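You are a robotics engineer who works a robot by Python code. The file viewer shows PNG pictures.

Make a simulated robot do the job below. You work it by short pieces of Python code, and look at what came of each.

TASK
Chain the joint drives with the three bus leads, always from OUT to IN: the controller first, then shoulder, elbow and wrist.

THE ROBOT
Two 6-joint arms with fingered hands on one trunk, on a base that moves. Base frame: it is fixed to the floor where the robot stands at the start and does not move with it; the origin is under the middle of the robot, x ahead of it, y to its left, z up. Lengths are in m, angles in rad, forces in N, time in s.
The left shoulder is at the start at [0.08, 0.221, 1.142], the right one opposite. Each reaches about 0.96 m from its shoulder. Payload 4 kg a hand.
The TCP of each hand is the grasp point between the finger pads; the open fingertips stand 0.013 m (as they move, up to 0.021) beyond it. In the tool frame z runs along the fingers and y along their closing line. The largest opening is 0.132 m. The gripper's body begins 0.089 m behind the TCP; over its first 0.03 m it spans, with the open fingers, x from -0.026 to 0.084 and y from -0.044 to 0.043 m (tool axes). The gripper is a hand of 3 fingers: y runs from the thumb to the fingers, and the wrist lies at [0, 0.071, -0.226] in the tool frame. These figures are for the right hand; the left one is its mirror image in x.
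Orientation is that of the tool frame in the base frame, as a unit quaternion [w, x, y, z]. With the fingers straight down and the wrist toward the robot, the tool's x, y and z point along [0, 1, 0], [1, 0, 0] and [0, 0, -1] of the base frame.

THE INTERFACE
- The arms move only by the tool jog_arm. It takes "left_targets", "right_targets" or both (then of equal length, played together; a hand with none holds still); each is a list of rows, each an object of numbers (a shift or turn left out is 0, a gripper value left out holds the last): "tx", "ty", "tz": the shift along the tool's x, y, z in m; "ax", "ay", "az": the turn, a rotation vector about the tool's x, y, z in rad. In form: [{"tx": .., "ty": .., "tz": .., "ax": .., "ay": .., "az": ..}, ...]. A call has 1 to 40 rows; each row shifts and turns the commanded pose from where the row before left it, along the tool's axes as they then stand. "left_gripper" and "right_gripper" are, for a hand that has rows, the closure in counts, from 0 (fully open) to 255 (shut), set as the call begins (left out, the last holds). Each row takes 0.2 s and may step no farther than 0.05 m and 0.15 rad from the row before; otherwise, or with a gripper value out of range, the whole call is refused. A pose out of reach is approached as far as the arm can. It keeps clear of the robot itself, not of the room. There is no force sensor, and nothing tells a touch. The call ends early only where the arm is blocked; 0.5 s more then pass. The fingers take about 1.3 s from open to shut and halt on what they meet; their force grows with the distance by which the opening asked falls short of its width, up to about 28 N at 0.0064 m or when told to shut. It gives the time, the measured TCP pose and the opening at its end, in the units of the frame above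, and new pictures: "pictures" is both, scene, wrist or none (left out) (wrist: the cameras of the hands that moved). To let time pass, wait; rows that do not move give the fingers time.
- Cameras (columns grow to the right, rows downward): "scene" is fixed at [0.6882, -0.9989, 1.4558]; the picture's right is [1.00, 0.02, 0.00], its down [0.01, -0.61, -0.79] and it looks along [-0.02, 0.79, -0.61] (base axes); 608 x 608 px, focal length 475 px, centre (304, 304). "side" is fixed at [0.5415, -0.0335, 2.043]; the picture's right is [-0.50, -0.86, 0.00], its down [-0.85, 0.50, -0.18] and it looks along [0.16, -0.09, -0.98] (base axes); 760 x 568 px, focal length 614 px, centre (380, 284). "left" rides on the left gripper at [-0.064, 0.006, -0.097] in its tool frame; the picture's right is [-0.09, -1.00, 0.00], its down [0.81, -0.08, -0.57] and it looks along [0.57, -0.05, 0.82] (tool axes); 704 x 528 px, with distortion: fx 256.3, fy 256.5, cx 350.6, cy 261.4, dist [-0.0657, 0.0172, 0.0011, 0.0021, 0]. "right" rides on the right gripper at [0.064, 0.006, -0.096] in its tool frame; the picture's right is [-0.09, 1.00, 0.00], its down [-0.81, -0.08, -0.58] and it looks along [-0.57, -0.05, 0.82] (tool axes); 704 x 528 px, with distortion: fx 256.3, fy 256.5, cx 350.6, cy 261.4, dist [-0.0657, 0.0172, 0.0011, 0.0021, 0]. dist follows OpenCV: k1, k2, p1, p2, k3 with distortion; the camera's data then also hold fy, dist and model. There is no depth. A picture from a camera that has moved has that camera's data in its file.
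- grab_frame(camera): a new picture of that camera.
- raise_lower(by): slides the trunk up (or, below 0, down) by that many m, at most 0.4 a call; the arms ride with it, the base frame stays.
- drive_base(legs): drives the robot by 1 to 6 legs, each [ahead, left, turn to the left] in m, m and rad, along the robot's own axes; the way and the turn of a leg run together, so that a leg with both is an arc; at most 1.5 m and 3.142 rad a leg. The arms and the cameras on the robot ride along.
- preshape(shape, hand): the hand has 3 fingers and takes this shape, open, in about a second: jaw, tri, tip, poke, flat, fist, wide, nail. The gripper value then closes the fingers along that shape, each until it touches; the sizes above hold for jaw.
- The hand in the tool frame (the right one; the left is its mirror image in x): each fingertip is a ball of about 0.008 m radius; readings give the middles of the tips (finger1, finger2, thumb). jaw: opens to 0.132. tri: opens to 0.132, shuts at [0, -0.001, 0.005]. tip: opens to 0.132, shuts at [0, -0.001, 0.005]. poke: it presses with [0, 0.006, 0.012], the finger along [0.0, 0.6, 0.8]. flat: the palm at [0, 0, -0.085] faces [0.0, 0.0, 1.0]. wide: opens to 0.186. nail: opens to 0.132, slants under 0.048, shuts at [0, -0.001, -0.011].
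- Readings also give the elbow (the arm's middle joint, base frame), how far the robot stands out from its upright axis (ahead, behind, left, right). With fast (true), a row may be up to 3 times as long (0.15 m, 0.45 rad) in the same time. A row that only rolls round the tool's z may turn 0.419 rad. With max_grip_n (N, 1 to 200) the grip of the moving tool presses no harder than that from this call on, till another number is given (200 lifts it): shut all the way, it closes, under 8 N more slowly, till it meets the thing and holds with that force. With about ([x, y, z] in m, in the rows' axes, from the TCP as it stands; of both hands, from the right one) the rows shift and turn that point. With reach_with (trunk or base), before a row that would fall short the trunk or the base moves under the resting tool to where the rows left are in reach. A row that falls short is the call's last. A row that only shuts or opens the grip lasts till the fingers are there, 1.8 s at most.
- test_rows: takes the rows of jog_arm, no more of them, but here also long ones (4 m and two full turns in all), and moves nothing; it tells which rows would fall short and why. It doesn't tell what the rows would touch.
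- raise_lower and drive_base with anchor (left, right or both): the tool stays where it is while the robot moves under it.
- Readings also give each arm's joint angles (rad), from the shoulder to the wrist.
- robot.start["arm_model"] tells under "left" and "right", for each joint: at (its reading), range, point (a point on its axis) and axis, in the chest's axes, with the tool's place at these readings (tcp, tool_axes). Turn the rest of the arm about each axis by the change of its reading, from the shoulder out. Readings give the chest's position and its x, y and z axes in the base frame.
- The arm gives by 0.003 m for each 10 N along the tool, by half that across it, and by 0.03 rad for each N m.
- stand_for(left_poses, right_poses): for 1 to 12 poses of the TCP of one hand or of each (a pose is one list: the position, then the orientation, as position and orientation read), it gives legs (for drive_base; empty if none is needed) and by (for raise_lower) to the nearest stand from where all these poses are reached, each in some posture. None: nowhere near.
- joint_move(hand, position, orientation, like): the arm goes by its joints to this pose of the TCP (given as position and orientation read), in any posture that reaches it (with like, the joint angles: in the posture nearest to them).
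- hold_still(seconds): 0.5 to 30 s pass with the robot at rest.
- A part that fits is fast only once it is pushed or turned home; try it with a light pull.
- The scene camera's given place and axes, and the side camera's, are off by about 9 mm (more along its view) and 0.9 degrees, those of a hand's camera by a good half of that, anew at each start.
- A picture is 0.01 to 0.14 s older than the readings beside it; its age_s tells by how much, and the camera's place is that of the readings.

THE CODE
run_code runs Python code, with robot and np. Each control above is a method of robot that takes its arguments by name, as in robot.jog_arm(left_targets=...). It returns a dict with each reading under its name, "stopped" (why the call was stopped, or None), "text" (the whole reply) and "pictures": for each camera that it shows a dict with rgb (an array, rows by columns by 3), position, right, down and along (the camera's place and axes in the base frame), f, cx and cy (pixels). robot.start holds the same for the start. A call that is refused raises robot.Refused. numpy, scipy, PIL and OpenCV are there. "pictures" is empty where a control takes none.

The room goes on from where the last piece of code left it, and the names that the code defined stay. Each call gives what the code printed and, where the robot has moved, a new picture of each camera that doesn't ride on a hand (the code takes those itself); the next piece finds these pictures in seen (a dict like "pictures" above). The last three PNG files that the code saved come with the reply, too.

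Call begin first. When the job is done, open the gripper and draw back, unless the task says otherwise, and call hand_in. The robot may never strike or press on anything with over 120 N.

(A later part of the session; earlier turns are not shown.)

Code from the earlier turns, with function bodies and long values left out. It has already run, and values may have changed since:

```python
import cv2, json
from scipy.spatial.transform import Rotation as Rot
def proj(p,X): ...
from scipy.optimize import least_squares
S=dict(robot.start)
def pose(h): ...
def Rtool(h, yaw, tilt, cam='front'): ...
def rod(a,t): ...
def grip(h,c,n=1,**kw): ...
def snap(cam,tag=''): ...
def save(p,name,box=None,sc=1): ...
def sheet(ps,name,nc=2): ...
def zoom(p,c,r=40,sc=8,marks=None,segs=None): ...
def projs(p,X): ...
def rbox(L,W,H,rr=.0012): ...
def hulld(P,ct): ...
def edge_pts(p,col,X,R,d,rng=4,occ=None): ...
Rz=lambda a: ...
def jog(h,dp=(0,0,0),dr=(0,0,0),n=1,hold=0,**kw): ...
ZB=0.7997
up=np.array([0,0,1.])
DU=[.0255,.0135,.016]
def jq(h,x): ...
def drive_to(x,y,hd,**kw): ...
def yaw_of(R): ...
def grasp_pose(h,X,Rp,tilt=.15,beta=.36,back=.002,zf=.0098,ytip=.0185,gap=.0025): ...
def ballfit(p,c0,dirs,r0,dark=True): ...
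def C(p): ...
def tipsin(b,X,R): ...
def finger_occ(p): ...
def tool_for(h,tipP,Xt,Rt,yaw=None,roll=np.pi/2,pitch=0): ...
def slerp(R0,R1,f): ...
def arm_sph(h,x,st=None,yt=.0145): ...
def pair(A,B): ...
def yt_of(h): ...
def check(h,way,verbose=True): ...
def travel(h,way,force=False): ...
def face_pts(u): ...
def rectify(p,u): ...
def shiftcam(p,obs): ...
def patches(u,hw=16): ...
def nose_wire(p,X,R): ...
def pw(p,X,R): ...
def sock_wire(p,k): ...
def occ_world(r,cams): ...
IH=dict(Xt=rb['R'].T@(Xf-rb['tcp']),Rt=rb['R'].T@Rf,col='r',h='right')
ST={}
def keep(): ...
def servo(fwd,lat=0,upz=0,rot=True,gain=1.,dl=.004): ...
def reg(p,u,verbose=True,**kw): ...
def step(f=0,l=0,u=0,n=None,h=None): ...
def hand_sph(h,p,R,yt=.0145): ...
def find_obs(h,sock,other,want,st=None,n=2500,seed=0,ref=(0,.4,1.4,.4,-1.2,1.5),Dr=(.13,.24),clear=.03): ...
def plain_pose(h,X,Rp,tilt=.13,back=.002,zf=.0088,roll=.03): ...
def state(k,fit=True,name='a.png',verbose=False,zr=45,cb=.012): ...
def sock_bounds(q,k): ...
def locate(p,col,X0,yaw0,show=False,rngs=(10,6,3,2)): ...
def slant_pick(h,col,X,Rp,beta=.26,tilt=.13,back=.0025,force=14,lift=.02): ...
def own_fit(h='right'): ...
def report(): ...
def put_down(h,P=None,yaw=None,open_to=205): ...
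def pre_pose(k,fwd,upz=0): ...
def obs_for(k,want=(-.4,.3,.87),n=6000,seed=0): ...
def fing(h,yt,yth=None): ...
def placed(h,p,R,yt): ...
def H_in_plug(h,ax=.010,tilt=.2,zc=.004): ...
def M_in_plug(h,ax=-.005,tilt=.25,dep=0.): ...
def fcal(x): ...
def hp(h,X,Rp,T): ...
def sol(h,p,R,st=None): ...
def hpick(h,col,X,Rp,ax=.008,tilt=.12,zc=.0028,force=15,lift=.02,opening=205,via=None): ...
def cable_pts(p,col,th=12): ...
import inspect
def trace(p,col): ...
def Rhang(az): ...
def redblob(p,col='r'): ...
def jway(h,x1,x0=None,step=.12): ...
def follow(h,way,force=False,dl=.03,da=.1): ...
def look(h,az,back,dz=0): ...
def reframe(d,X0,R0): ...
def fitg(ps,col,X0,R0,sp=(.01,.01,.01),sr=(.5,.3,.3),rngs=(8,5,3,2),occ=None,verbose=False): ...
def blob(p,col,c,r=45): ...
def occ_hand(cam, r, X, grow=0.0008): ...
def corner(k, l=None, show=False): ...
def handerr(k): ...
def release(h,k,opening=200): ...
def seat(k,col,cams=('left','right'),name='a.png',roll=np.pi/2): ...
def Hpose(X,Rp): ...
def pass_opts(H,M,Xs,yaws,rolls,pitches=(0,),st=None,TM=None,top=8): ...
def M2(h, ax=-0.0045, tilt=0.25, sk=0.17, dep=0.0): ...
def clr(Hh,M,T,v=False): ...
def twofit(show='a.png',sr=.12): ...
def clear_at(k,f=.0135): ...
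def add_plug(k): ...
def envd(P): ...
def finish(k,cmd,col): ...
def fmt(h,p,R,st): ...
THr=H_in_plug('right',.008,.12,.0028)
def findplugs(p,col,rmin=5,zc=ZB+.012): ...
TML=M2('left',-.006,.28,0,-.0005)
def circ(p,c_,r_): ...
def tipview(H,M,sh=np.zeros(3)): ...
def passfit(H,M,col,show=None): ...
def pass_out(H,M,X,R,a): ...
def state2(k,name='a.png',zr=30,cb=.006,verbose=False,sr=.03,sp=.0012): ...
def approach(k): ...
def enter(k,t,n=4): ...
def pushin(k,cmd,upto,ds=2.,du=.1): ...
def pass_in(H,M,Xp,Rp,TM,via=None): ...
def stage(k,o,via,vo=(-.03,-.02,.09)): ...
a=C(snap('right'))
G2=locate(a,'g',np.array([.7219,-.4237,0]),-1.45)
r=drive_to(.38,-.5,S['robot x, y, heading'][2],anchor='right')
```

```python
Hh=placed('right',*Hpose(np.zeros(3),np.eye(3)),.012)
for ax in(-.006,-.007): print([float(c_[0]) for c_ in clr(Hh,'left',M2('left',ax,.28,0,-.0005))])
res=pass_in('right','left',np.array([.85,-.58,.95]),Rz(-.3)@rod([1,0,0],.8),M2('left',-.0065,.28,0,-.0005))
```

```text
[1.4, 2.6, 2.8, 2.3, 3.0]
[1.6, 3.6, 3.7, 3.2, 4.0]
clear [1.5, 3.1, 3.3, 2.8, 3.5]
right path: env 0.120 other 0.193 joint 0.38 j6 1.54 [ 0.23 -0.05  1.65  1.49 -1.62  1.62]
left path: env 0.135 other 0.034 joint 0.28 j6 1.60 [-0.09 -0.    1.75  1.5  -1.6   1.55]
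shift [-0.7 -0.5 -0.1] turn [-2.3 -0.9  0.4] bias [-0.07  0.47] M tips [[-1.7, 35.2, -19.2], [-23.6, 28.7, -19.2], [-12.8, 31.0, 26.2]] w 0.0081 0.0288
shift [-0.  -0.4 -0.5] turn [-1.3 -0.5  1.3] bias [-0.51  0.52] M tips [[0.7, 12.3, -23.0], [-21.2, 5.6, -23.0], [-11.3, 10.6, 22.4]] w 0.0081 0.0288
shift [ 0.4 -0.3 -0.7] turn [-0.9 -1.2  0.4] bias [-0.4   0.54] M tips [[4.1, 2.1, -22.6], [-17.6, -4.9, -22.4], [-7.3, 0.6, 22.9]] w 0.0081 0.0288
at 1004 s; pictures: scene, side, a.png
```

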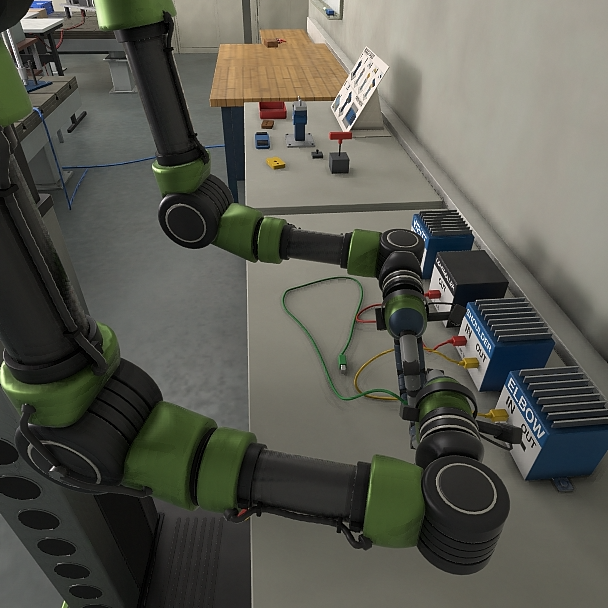

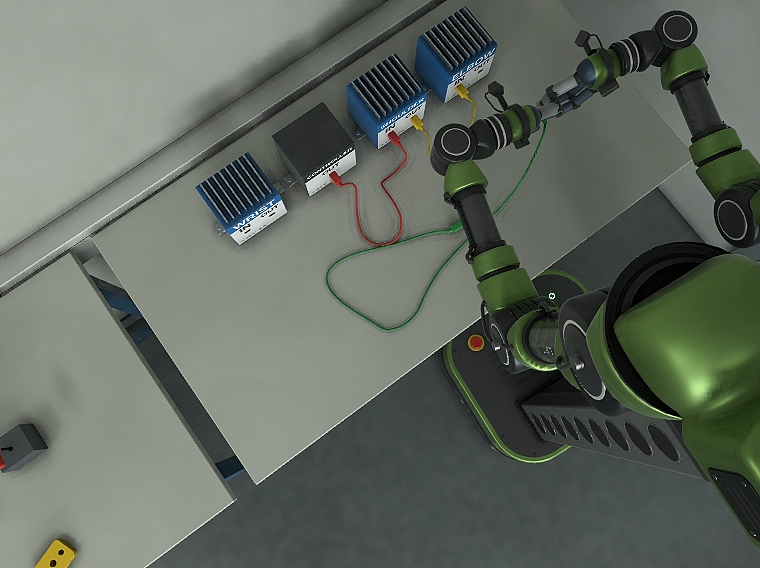

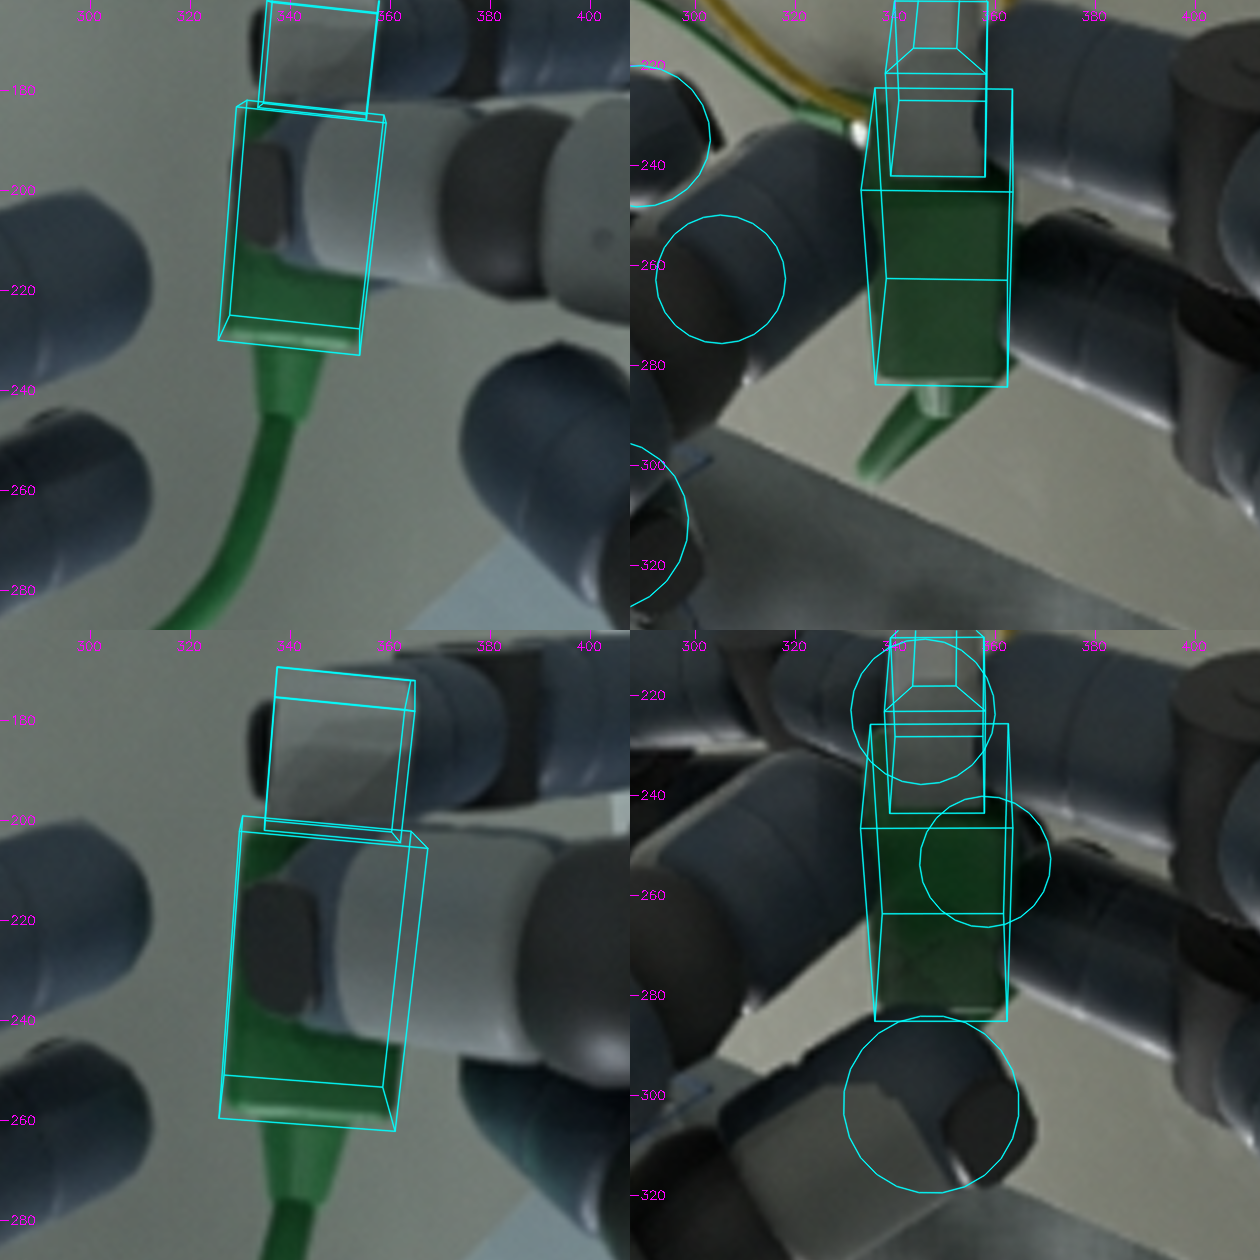

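```python
X,R,a=res
jog('left',R@np.array([.0006,.0006,0]),n=1,hold=3)
grip('left',255,max_grip_n=15)
X,R,a,im1=passfit('right','left','g');sheet(im1,'b.png')
pass_out('right','left',X,R,a)
print(np.degrees(Rot.from_matrix(IH['Rt']@TML[1]).as_rotvec()@IH['Rt']))
clear_at('eOUT')
ob=obs_for('eOUT',want=(-.26,-.86,.42),n=20000)
for b in ob[:8]: print(round(b[1],3),b[2].round(2),b[3].round(3),b[5].round(2))
```

```text
shift [-0.4 -0.7 -0.4] turn [-0.6 -4.3  3.1] bias [-0.56  0.25] M tips [[3.1, 2.9, -13.5], [-19.4, -1.9, -9.0], [-6.5, 2.7, 15.3]] w 0.0089 0.0115
shift [-1.5 -4.6  0.9] turn [-9.6 -1.6 -5.4] n [62, 66] tips [[3.4, 10.2, -13.0], [-18.5, 1.8, -8.0], [-5.1, 4.3, 15.5]] w 0.0116
[-7.771  -5.187  -3.8201]
eOUT [-0.55  0.44  1.03  0.3  -0.89  2.03] clear [-0.2  5.3  8.8 13.1] [0.009 0.011 0.009 0.011] cam [ 0.007 -0.008  0.122] 0.969
big parts [ 34.1  29.5  19.7  66.9 116.8  34.3 265.8 269.8 219.2 106.4 414.8]
50 [(0.164, [-0.27, -0.74, 0.62], [0.27, 0.48, 0.67, 0.92, -1.59, -0.29]), (0.196, [-0.22, -0.83, 0.52], [0.34, 0.41, 0.73, 1.14, -1.56, -0.05])]
0.164 [-0.27 -0.74  0.62] [ 1.034 -0.665  0.844] [ 0.27  0.48  0.67  0.92 -1.59 -0.29]
0.196 [-0.22 -0.83  0.52] [ 1.032 -0.697  0.844] [ 0.34  0.41  0.73  1.14 -1.56 -0.05]
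0.216 [-0.27 -0.84  0.47] [ 0.956 -0.702  0.85 ] [ 0.37  0.26  1.07  1.19 -1.7   0.88]
0.208 [-0.17 -0.83  0.52] [ 0.972 -0.703  0.854] [ 0.33  0.35  1.    1.1  -1.75  0.86]
0.202 [-0.33 -0.79  0.52] [ 1.039 -0.697  0.862] [ 0.33  0.65  0.41  0.75 -1.56 -0.85]
0.192 [-0.39 -0.77  0.51] [ 1.026 -0.68   0.855] [ 0.34  0.37  0.68  1.27 -1.52 -0.39]
0.221 [-0.22 -0.84  0.49] [ 1.022 -0.715  0.85 ] [ 0.4   0.65  0.32  1.01 -1.67 -0.33]
0.219 [-0.22 -0.81  0.54] [ 0.98  -0.717  0.856] [ 0.35  0.3   1.09  1.05 -1.73  0.66]
at 1010 s; pictures: scene, side, b.png, a.png
```

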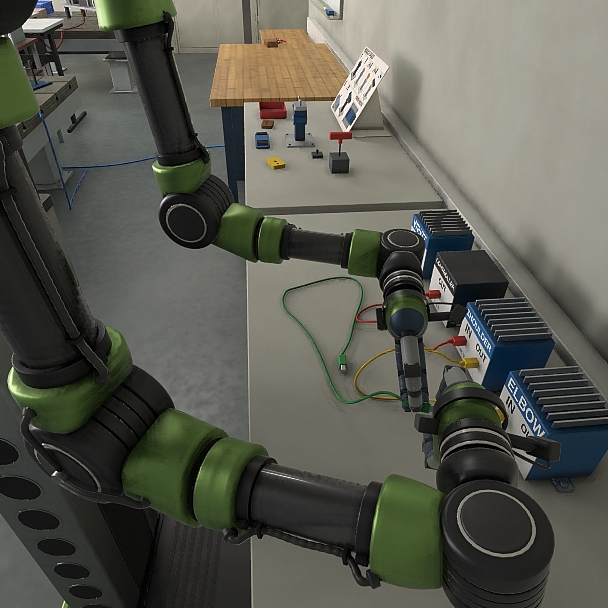

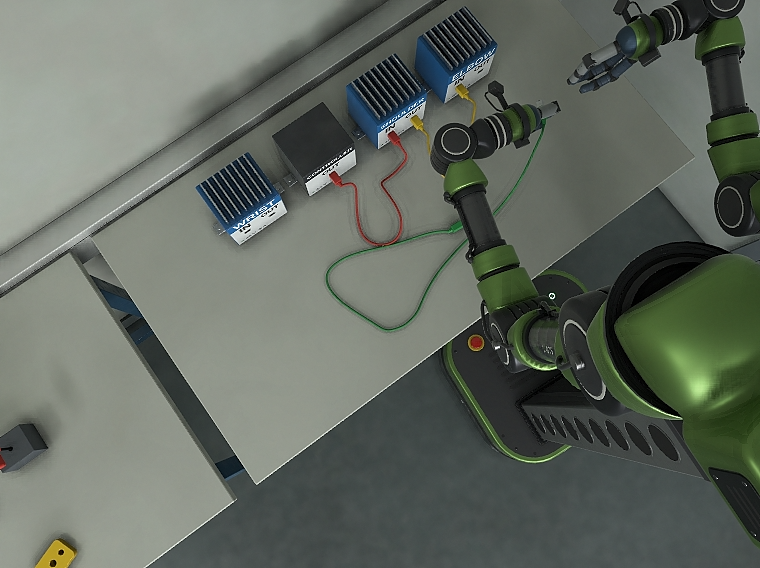

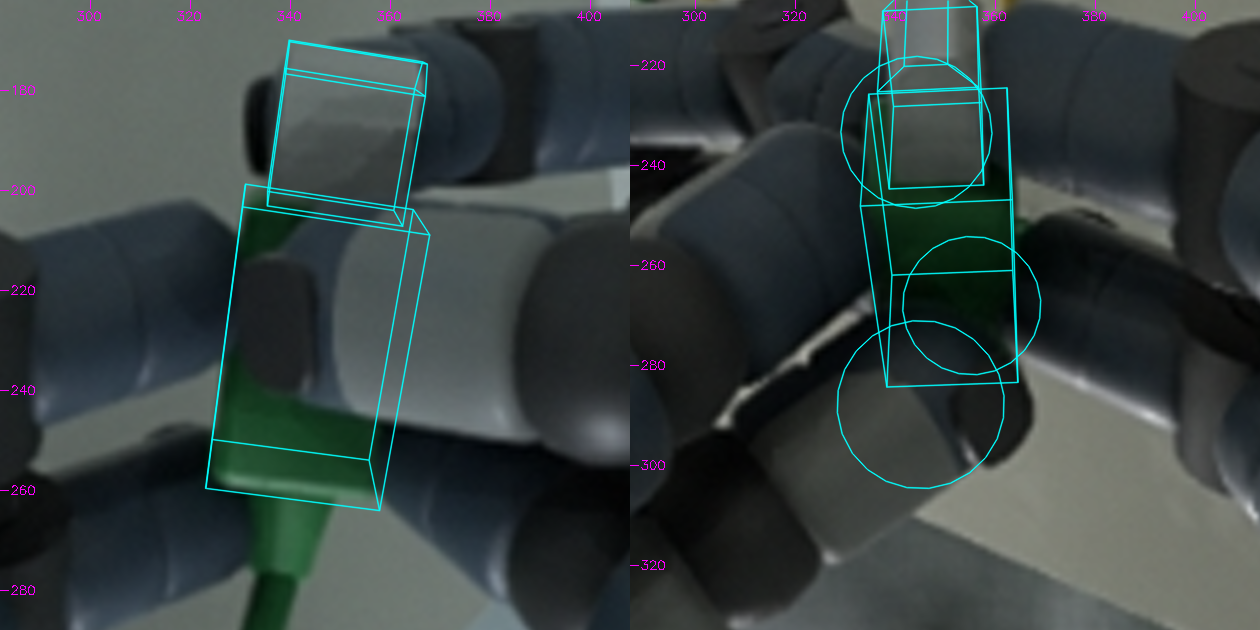

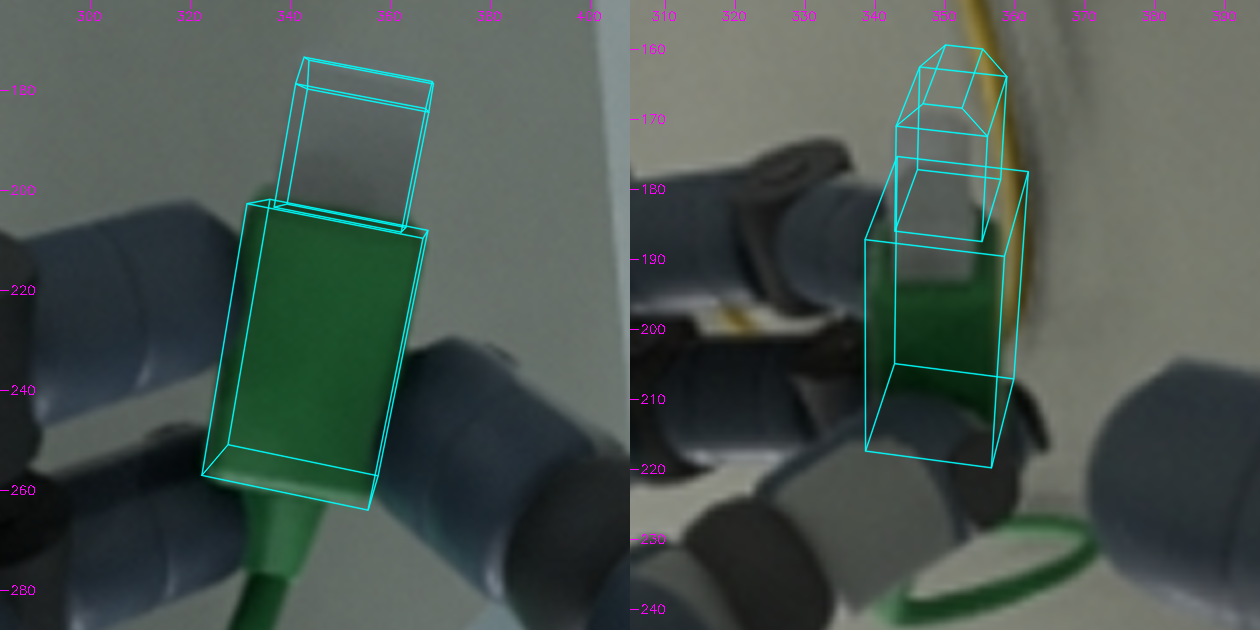

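```python
def score(p,col):
    a=p['rgb'].astype(np.float32);r,g,b=a[...,0],a[...,1],a[...,2]
    if col=='y': return ((r+g)/2-b-12)
    if col=='g': return np.maximum(g-(r*.8+b*.2)-4,-4)
    if col=='r': return (r-(g+b)/2-4)
def twofit(show='a.png',sr=.12):
    h=IH['h'];o='left' if h=='right' else 'right';col=IH['col']
    a=C(snap(h));l=C(snap(o));X0=a['tcp']+a['R']@IH['Xt'];R0=a['R']@IH['Rt'];B0=rbox(*DU);x=np.zeros(10)
    oc=[finger_occ(a),finger_occ(l)+occ_hand(l,a,X0,.0005)]
    def un(x): return X0+x[:3],R0@cv2.Rodrigues(x[3:6])[0],dict(l,position=l['position']+x[6:9])
    for rng in(6,4,2,2):
        X,R,ll=un(x);E=[edge_pts(c_,col,X,R,DU,rng,o_) for c_,o_ in zip((a,ll),oc)]
        def f(x):
            X,R,ll=un(x);B=B0@R.T+X
            return np.concatenate([(hulld(projs(c_,B),e)-b_)*.5 for c_,e,b_ in zip((a,ll),E,(x[9],0)) if len(e)]+[x[:3]/.0012*.5,x[3:6]/[.03,sr,.02]*.5,x[6:9]/.0008*.5,[x[9]*.5]])
        x=least_squares(f,x,loss='cauchy',f_scale=max(.5,rng/4),x_scale=[.001]*3+[.05]*3+[.001]*3+[1]).x
    X,R,ll=un(x);print('shift',(x[:3]@R0*1000).round(1),'turn',np.degrees(x[3:6]).round(1),'n',[len(e) for e in E],'tips',tipsin(a,X,R).round(1).tolist(),'w',S[h+'_grip_width'])
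    IH['Xt'],IH['Rt']=a['R'].T@(X-a['tcp']),a['R'].T@R
    if show: sheet([zoom(a,(345,225),63,5,segs=pw(a,X,R)),zoom(ll,proj(ll,X),45,7,segs=pw(ll,X,R))],show)
T=M2('left',-.0065,.28,.09,-.001);IH.update(Rt=T[1].T,Xt=-T[1].T@T[0]);twofit()
print(np.degrees(Rot.from_matrix(IH['Rt']@TML[1]).as_rotvec()@IH['Rt']))
```

```text
shift [ 0.9  1.  -0.8] turn [-1.3 -0.6  1. ] n [63, 54] tips [[2.4, 3.1, -13.5], [-20.1, -2.9, -7.3], [-6.2, 1.2, 15.6]] w 0.0116
[-1.3797 -5.719   0.9027]
at 1010 s; pictures: a.png
```

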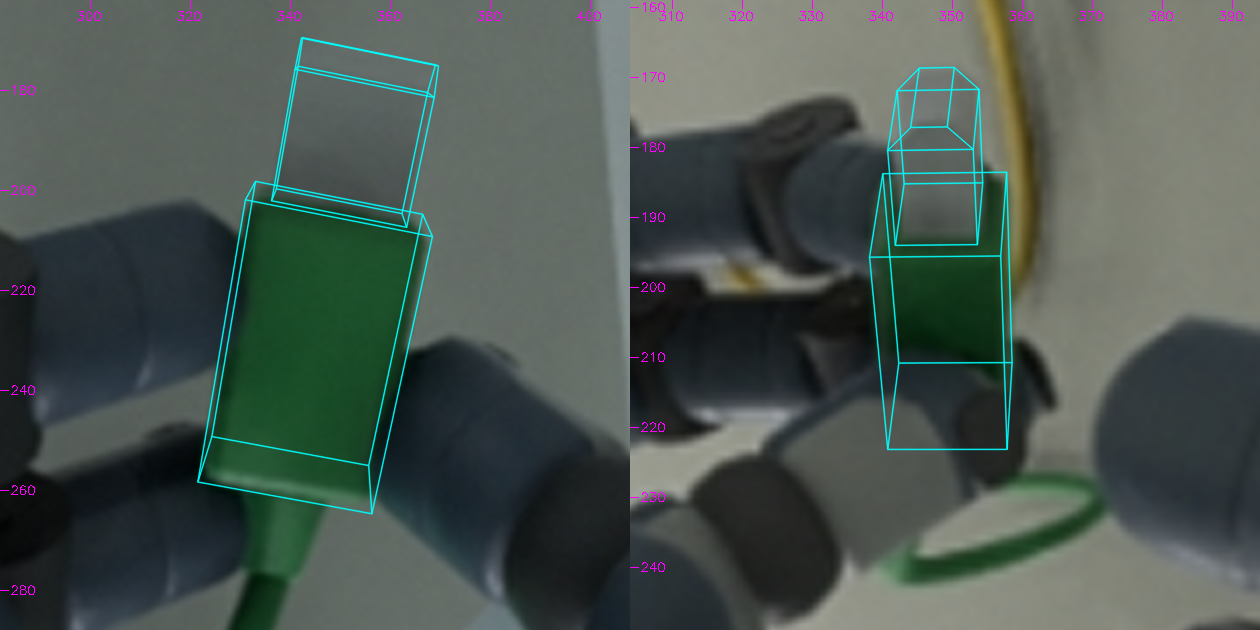

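```python
clear_at('eOUT');o=ob[2]
if travel('right',[(o[3]+[-.03,-.02,.09],o[4])]): stage('eOUT',o,(.88,-.585,.94))
```

```text
eOUT [-0.49  0.44  1.02  0.48 -0.9   1.95] clear [ 0.9  5.3  9.9 12.4] [0.009 0.011 0.009 0.011] cam [0.014 0.006 0.115] 0.962
big parts [ 26.5  22.9  12.5  58.5 104.5  26.8 265.5 268.3 208.5  94.1 414.6]
right path: env 0.113 other 0.052 joint 0.14 j6 1.81 [ 0.43  0.15  1.49  1.25 -1.87  1.16]
left path: env 0.029 other 0.061 joint 0.62 j6 0.94 [-0.55  0.3   1.24  0.42 -0.94  2.06]
right path: env 0.028 other 0.040 joint 0.13 j6 1.71 [ 0.37  0.26  1.08  1.19 -1.71  0.89]
tip [-17.03   2.75   0.43] deg [-0.8  0.3 -0.2] slip [0.2 0.1 0.5] cam [ 0.3  1.3 -0. ] bias -0.65 w 0.0116 n [52, 56]
reg left 132 med px 0.11 [-1.8  0.2  0.7 -0.8 -3.6 -5. ]
reg right 113 med px 0.08 [-0.8  3.   0.1 -3.1  4.  -4.5]
tip [-17.06   2.27   0.61] deg [-0.9  0.6 -0.4] slip [0.1 0.  0.3] cam [ 0.2  0.9 -0. ] bias -0.72 w 0.0116 n [51, 58]
at 1024 s; pictures: scene, side, a.png
```

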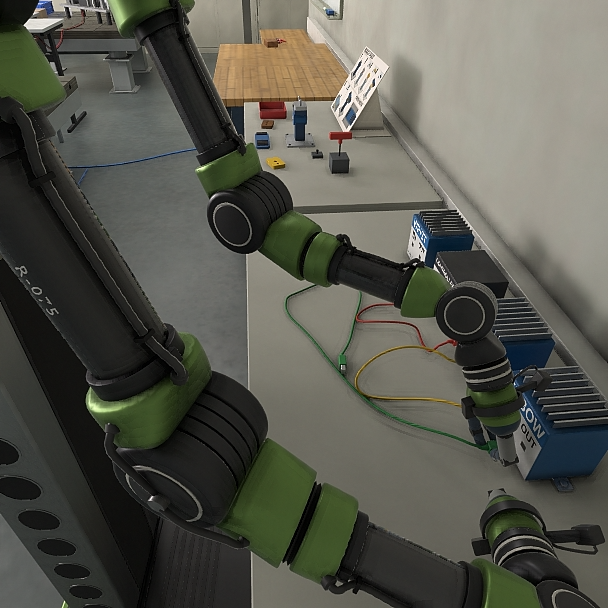

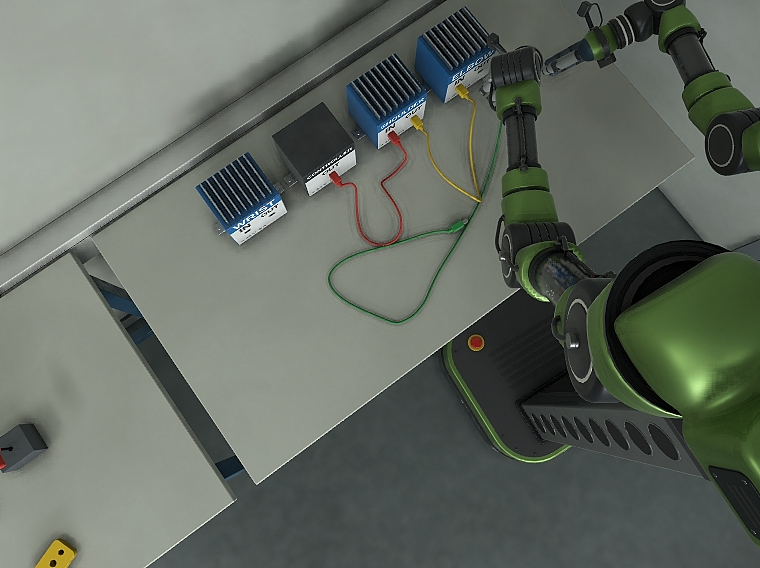

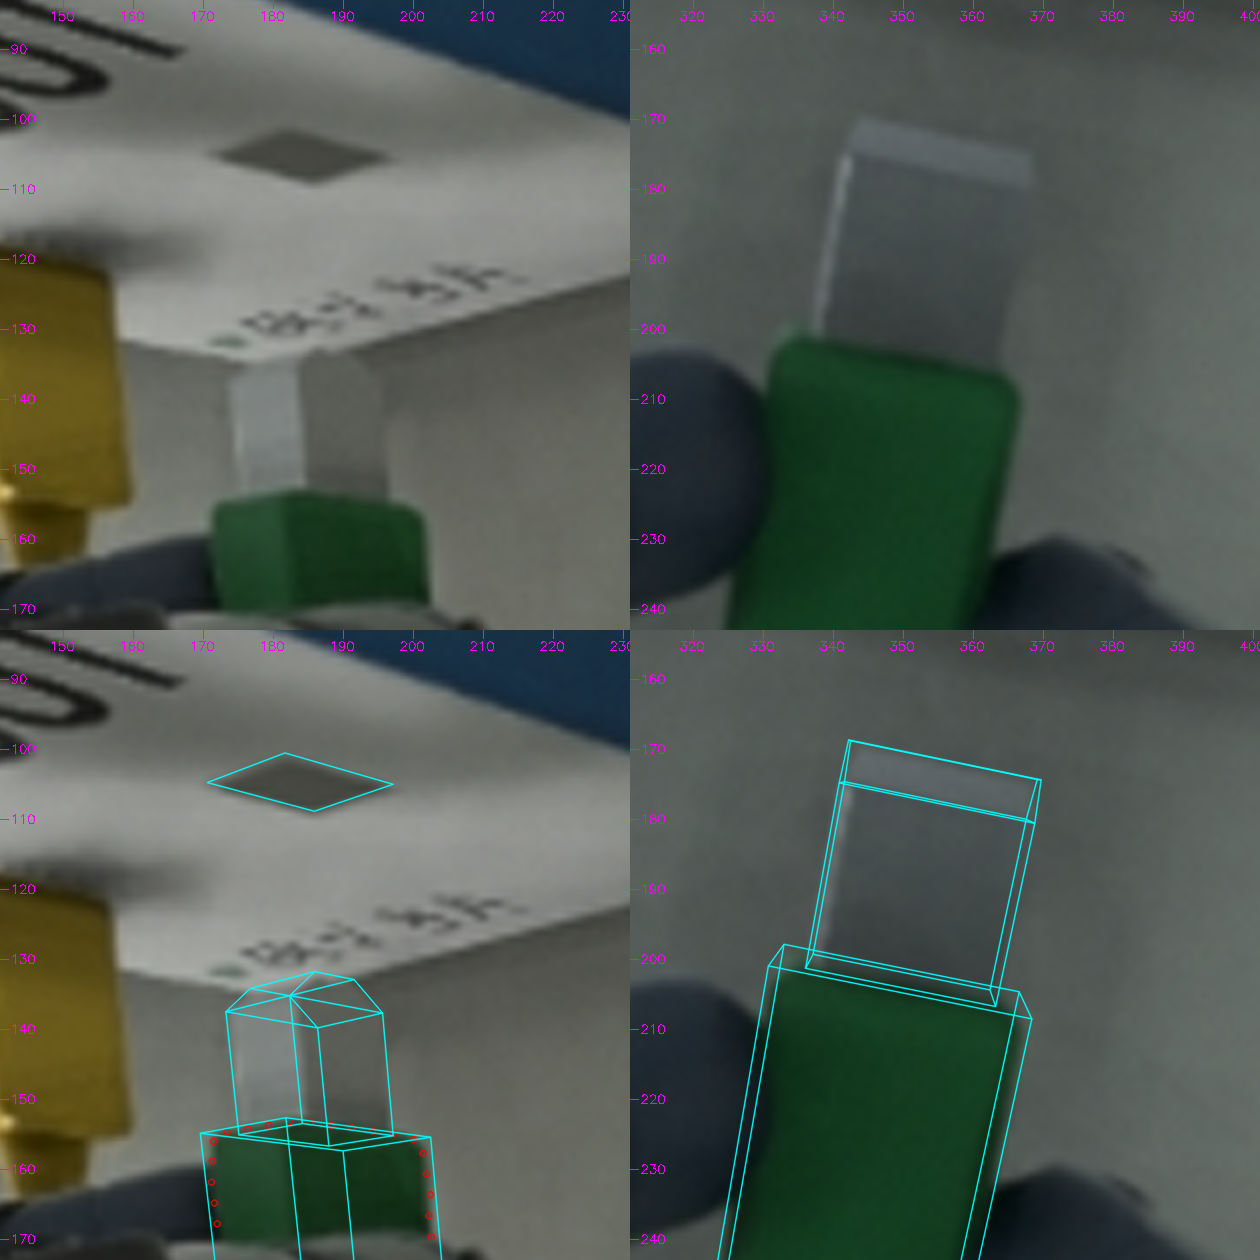

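```python
src=inspect.getsource(state2).replace('np.zeros(10)','np.zeros(11)').replace('(x[9],0)','(x[9],x[10])').replace('[x[9]/1.*.5]','x[9:]*.5').replace('+[1]).x','+[1,1]).x')
exec(src)
state2('eOUT',None);t=approach('eOUT')
```

```text
tip [-17.06   1.5    0.98] deg [-0.8  0.7 -0.3] slip [0.1 0.  0.6] cam [0.1 0.1 0.1] bias -0.78 w 0.0116 n [52, 58]
tip [-7.37 -0.17  0.55] deg [ 0.2 -0.7 -0.5] slip [-0.   0.   0.3] cam [-0.2  0.1  0.1] bias -0.78 w 0.0116 n [51, 51]
tip [-4.26  0.39 -0.29] deg [ 0.7 -1.2  0.2] slip [-0.  -0.1 -0.4] cam [ 0.1 -0.1 -0.1] bias -0.68 w 0.0116 n [53, 50]
tip [-1.16 -0.   -0.18] deg [ 0.8 -0.7 -0.3] slip [ 0.1 -0.   0. ] cam [-0.1  0.1  0. ] bias -0.73 w 0.0116 n [52, 48]
at 1028 s; pictures: scene, side, a.png
```

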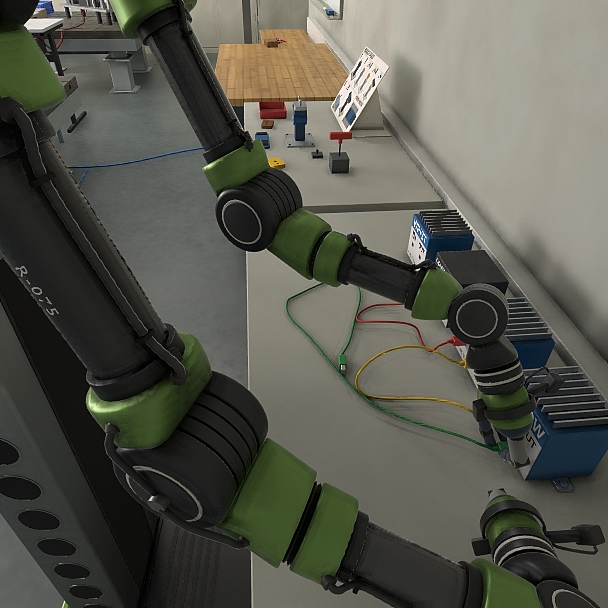

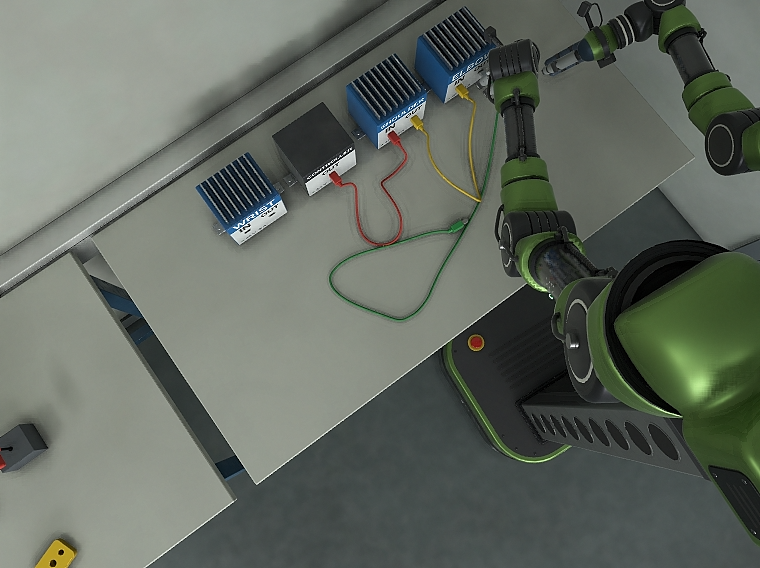

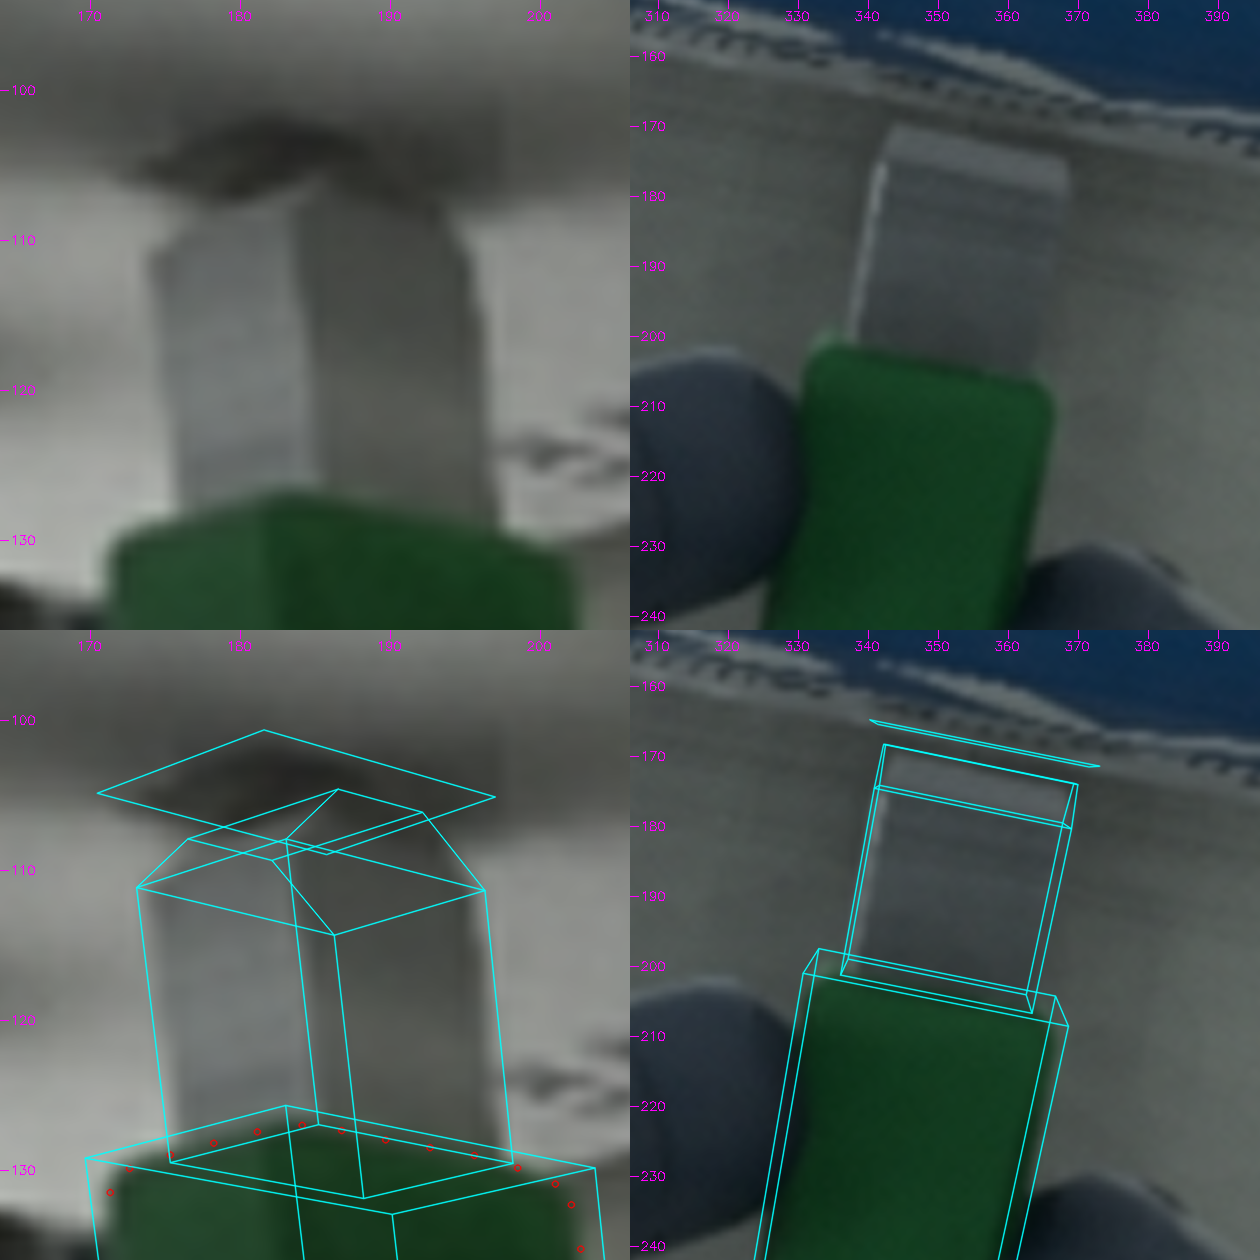

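```python
cmd=enter('eOUT',t)
if ST['cx'][0]+12.5>2.:
    cmd=pushin('eOUT',cmd,8)
    if ST['cx'][0]+13.5>4.5: cmd=pushin('eOUT',cmd,18)
```

```text
tip [ 0.6   0.83 -0.47] deg [ 0.8  0.3 -0.2] slip [ 0.1 -0.  -0.1] cam [ 0.3 -0.1 -0.1] bias -0.70 w 0.0116 n [51, 48]
depth 0.05 up 0.46 n 14 tcp [-33.7  -1.4   3.6] 0.0116
tip [ 2.23  0.79 -1.13] deg [ 0.9 -0.3 -0.6] slip [ 0.  -0.  -0.3] cam [-1.   0.1  0. ] bias -0.72 w 0.0116 n [51, 40]
depth 1.67 up -0.43 n 14 tcp [-30.2  -1.9   2.4] 0.0116
tip [ 2.92  0.45 -0.4 ] deg [ 0.8 -0.8 -0.5] slip [0.  0.1 0.2] cam [-1.1  0.2  0.1] bias -0.82 w 0.0116 n [52, 38]
depth 2.48 up -0.12 n 14 tcp [-30.3  -2.    2.4] 0.0116
tip [ 2.97  0.61 -0.42] deg [ 0.9 -0.5 -0.1] slip [0.1 0.  0.1] cam [-1.2  0.2  0.1] bias -0.80 w 0.0116 n [52, 38]
depth 2.54 up 0.08 n 14 tcp [-30.2  -2.    2.5] 0.0116
cmd 4.836030749245599
cmd 6.8 [ 7.3 -0.5 -0.2] [ 0.2 -0.6 -0.1] depth 4.05 up 0.18 n 14 tcp [-27.8  -1.8   2.5] 0.0116
cmd 8.8 [ 9.  -0.1 -1. ] [ 0.2 -0.6 -0.1] depth 6.31 up 0.42 n 14 tcp [-26.2  -1.3   1.7] 0.0116
cmd 10.8 [ 9.3 -2.1  0.3] [ 0.5 -0.4 -0.2] depth 7.17 up 0.47 n 13 tcp [-25.9  -3.3   3. ] 0.0116
cmd 12.8 [10.9 -1.3 -1.2] [ 0.3 -0.3 -0.2] depth 8.11 up 0.32 n 13 tcp [-24.3  -2.6   1.6] 0.0116
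cmd 14.8 [11.5 -1.5 -1.4] [ 0.3 -0.2 -0.1] depth 9.19 up 0.02 n 14 tcp [-23.6  -2.8   1.5] 0.0117
cmd 16.8 [14.2  0.2  1. ] [ 0.3 -0.2 -0.2] depth 11.42 up 0.52 n 13 tcp [-20.9  -1.    3.9] 0.0117
cmd 18.8 [14.9 -0.3  0.5] [ 0.3 -0.2 -0.2] depth 12.79 up 0.58 n 13 tcp [-20.3  -1.5   3.4] 0.0117
at 1040 s; pictures: scene, side, a.png
```

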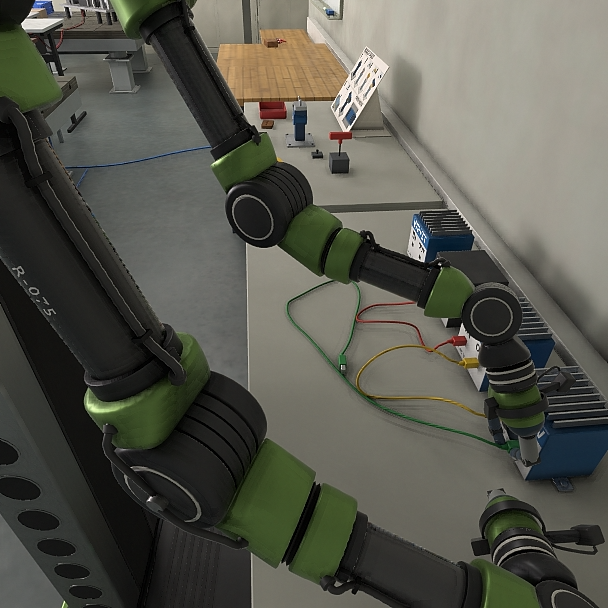

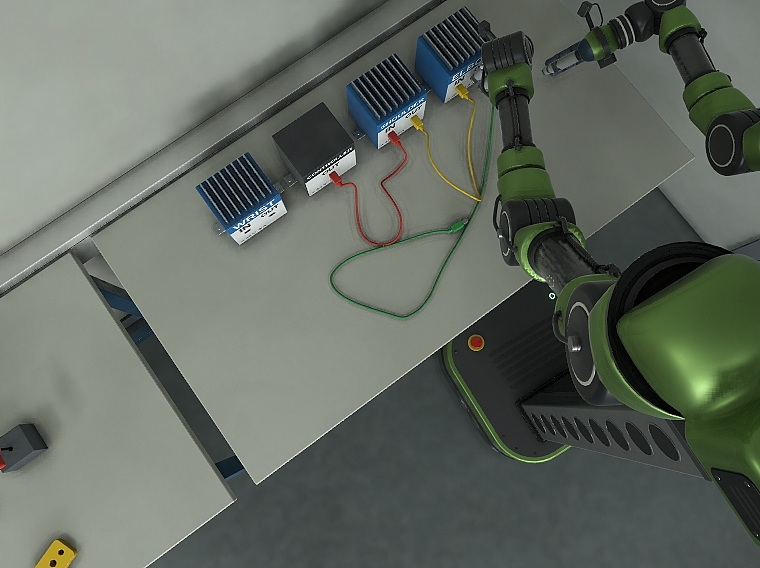

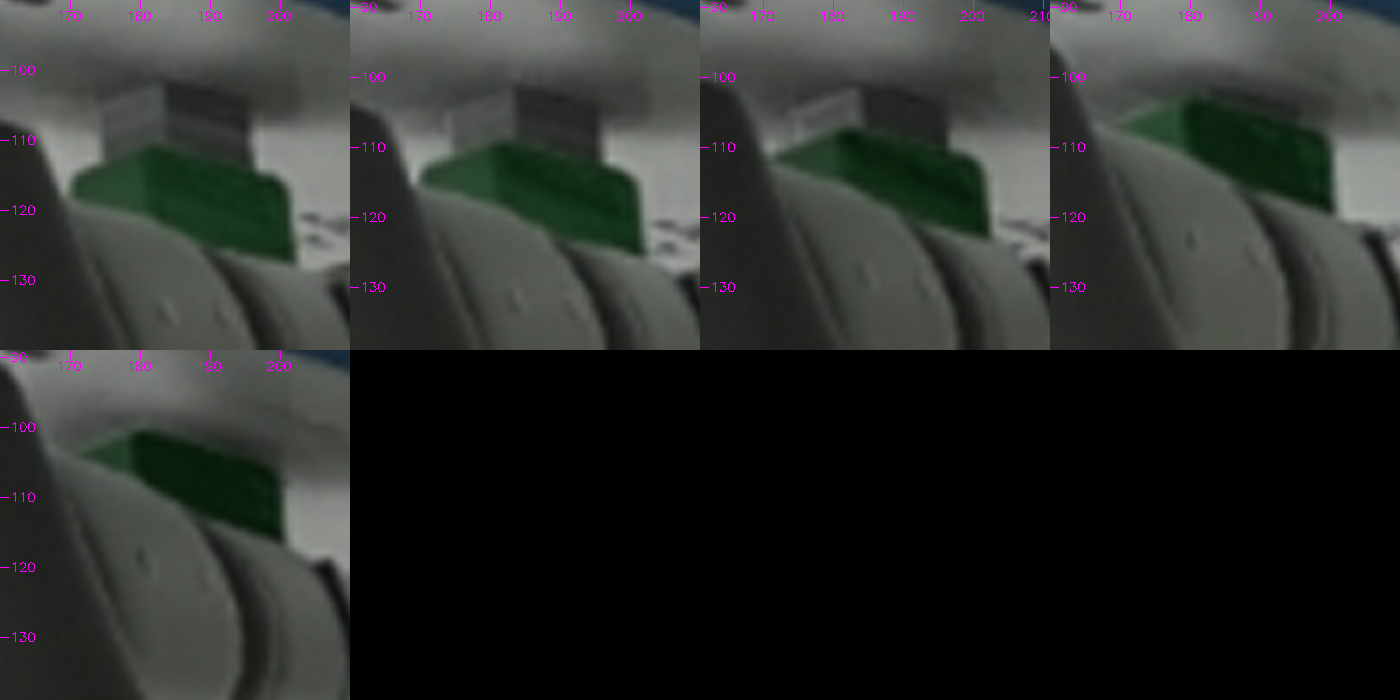

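```python
cmd=pushin('eOUT',cmd,20,ds=1.5)
finish('eOUT',cmd-.7,'g')
```

```text
cmd 20.3 [15.1 -0.3  0.6] [ 0.3 -0.1 -0.2] depth 12.82 up 0.54 n 13 tcp [-20.1  -1.5   3.6] 0.0117
[14.5 -0.6  1.1]
pull [14.3 -1.1  2.1] depth 12.91 up 0.64 n 14 tcp [-20.9  -2.3   4.7] 0.0116
eOUT shoulder gap/left/up [-0.64  0.21  0.19] [-2.6  0.9 -0.3]
at 1050 s; pictures: scene, side, a.png, b.png
```

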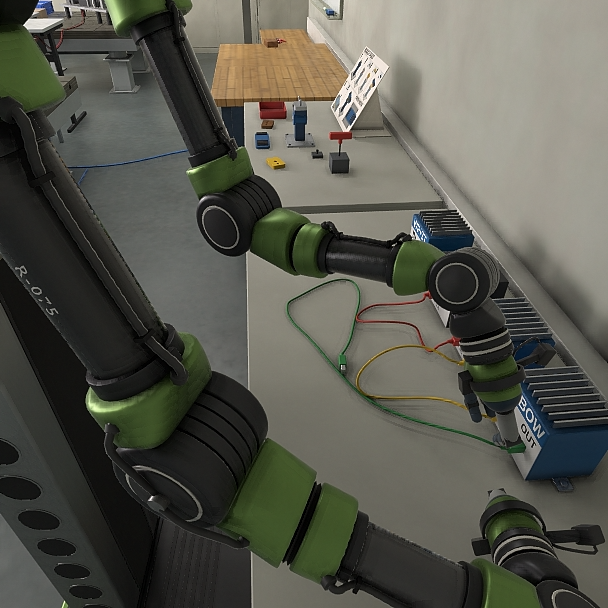

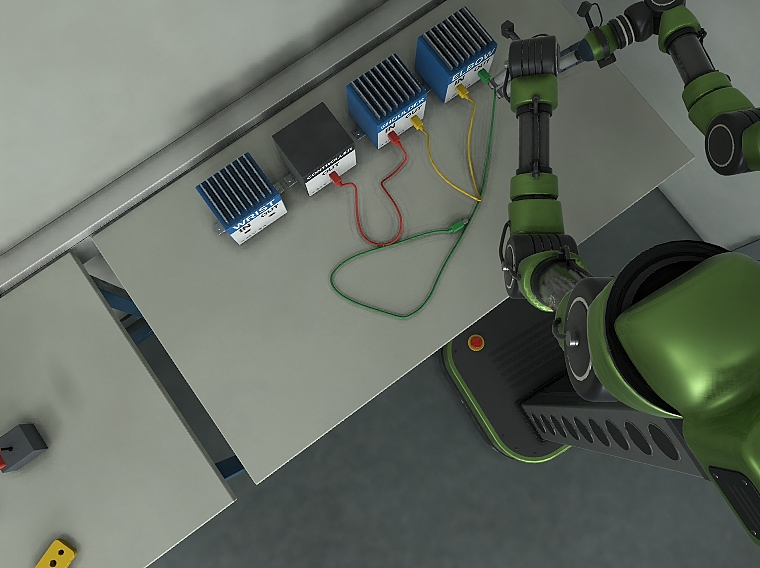

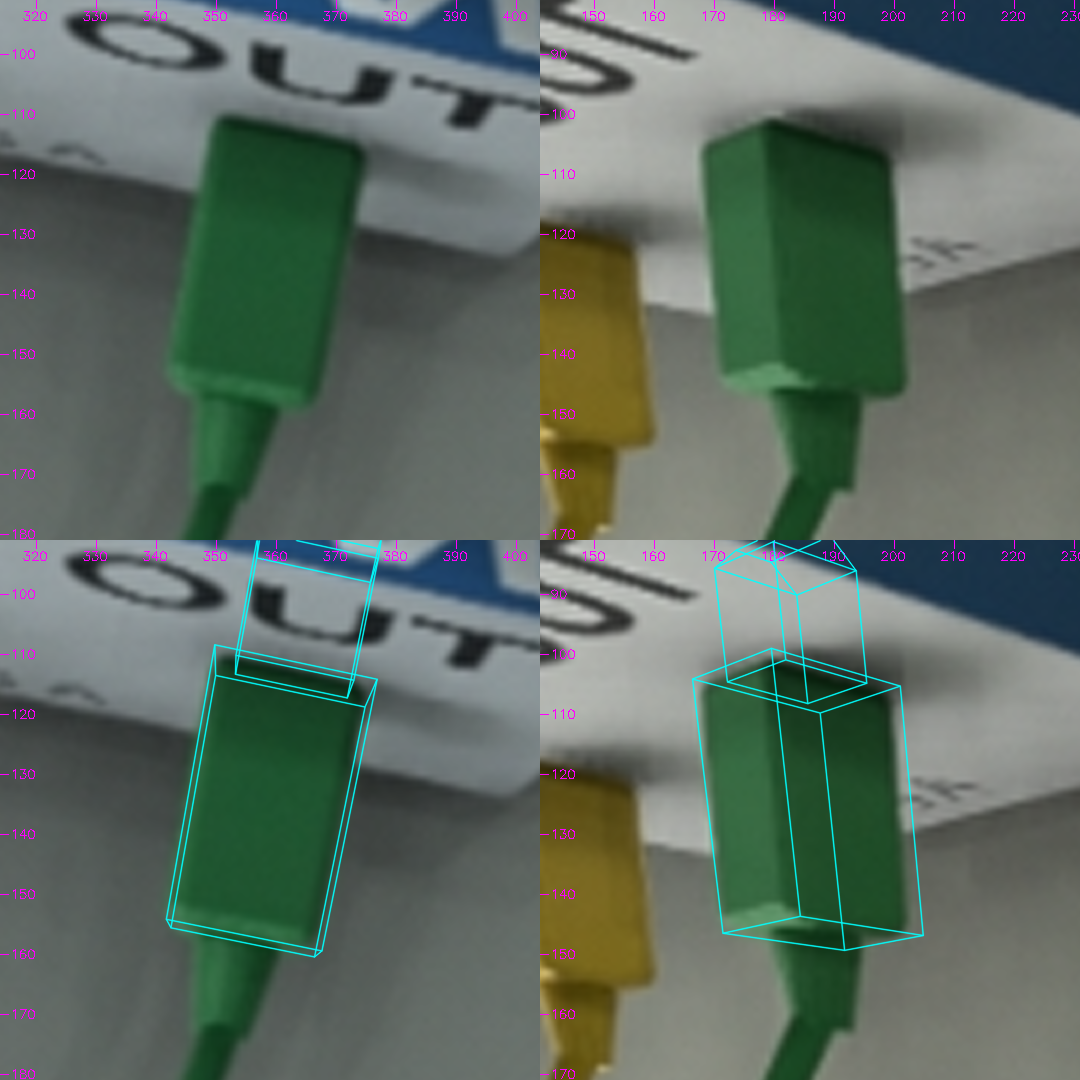

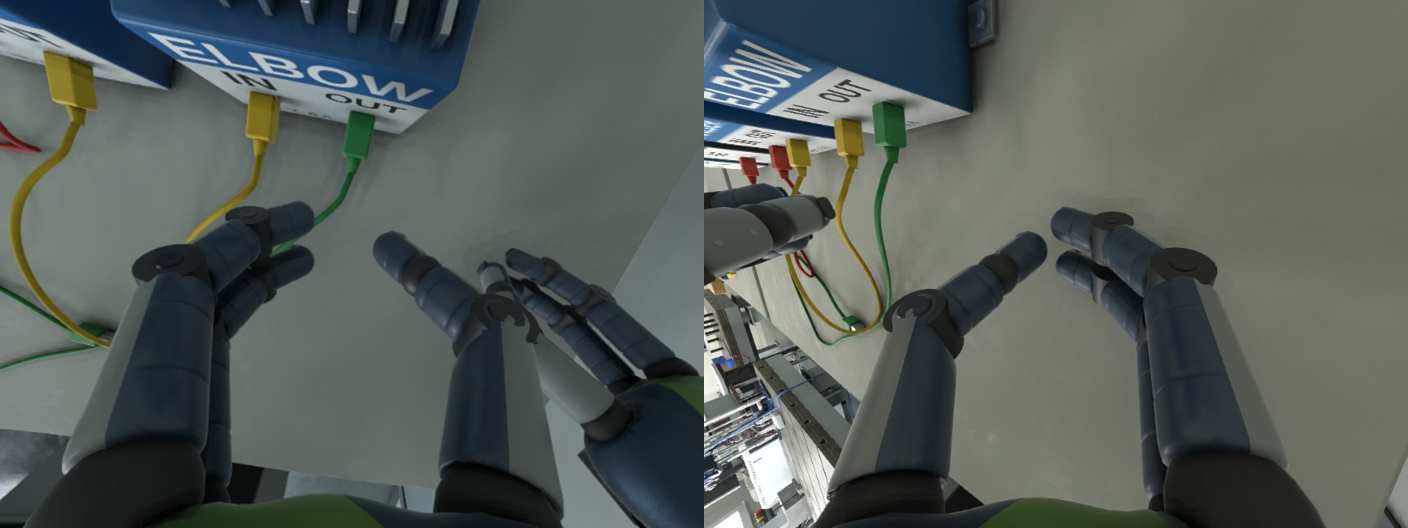

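```python
print(travel('right',[(pose('right')[0]+[-.04,-.02,.1],pose('right')[1]),((.87,-.75,1.0),Rtool('right',-.1,.4))]))
print(travel('left',[((.91,-.5,1.0),pose('left')[1]),((.88,-.33,1.04),Rtool('left',-.1,.5))]))
r=drive_to(.33,-.15,S['robot x, y, heading'][2]);print(r['stopped'],pose('left')[0],pose('right')[0])
G,R=hp('right',np.array([.755,-.37,ZB+.008]),Rz(-1.4),THr);print(fmt('right',G,R,None))
grip('right',205,max_grip_n=200)
print(travel('right',[((.76,-.25,.93),Rtool('right',0,.3))]));a0=C(snap('right'))
print(travel('right',[((.76,-.36,.95),Rtool('right',-.8,.1)),(G+.065*up+[0,.01,0],R)]))
a=C(snap('right'));print(findplugs(a,'g'));sheet([a0,a],'a.png');sheet([zoom(a0,proj(a0,np.array([.785,-.22,.805])),60,6)],'b.png',1)
```

```text
right path: env 0.044 other 0.047 joint 0.12 j6 1.73 [ 0.31 -0.11  2.14  0.77 -1.73  1.49]
True
left path: env 0.054 other 0.089 joint 0.28 j6 1.14 [ 0.07 -0.07  2.19  0.79 -1.72  1.48]
True
base [0.3322, -0.1411, 0.027] [0.3324, -0.1458, 1.4669]
None [0.8236 0.0296 1.0418] [ 0.8182 -0.3878  0.9987]
[([0.22, -0.26, 1.78, 0.4, -0.92, 2.68], 0.09)]
right path: env 0.113 other 0.193 joint 0.32 j6 1.45 [-0.12 -0.26  2.09  0.65 -1.45  1.65]
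True
right path: env 0.065 other 0.202 joint 0.22 j6 1.08 [ 0.2  -0.27  1.98  0.35 -1.08  2.78]
True
[(array([ 0.8143, -0.4554,  0.8117]), array([243.,   1.]), np.int32(6)), (array([ 0.7633, -0.3551,  0.8117]), array([342., 204.]), np.int32(272)), (array([ 0.5758, -0.3647,  0.8117]), array([595., 213.]), np.int32(481))]
at 1067 s; pictures: scene, side, a.png, b.png
```

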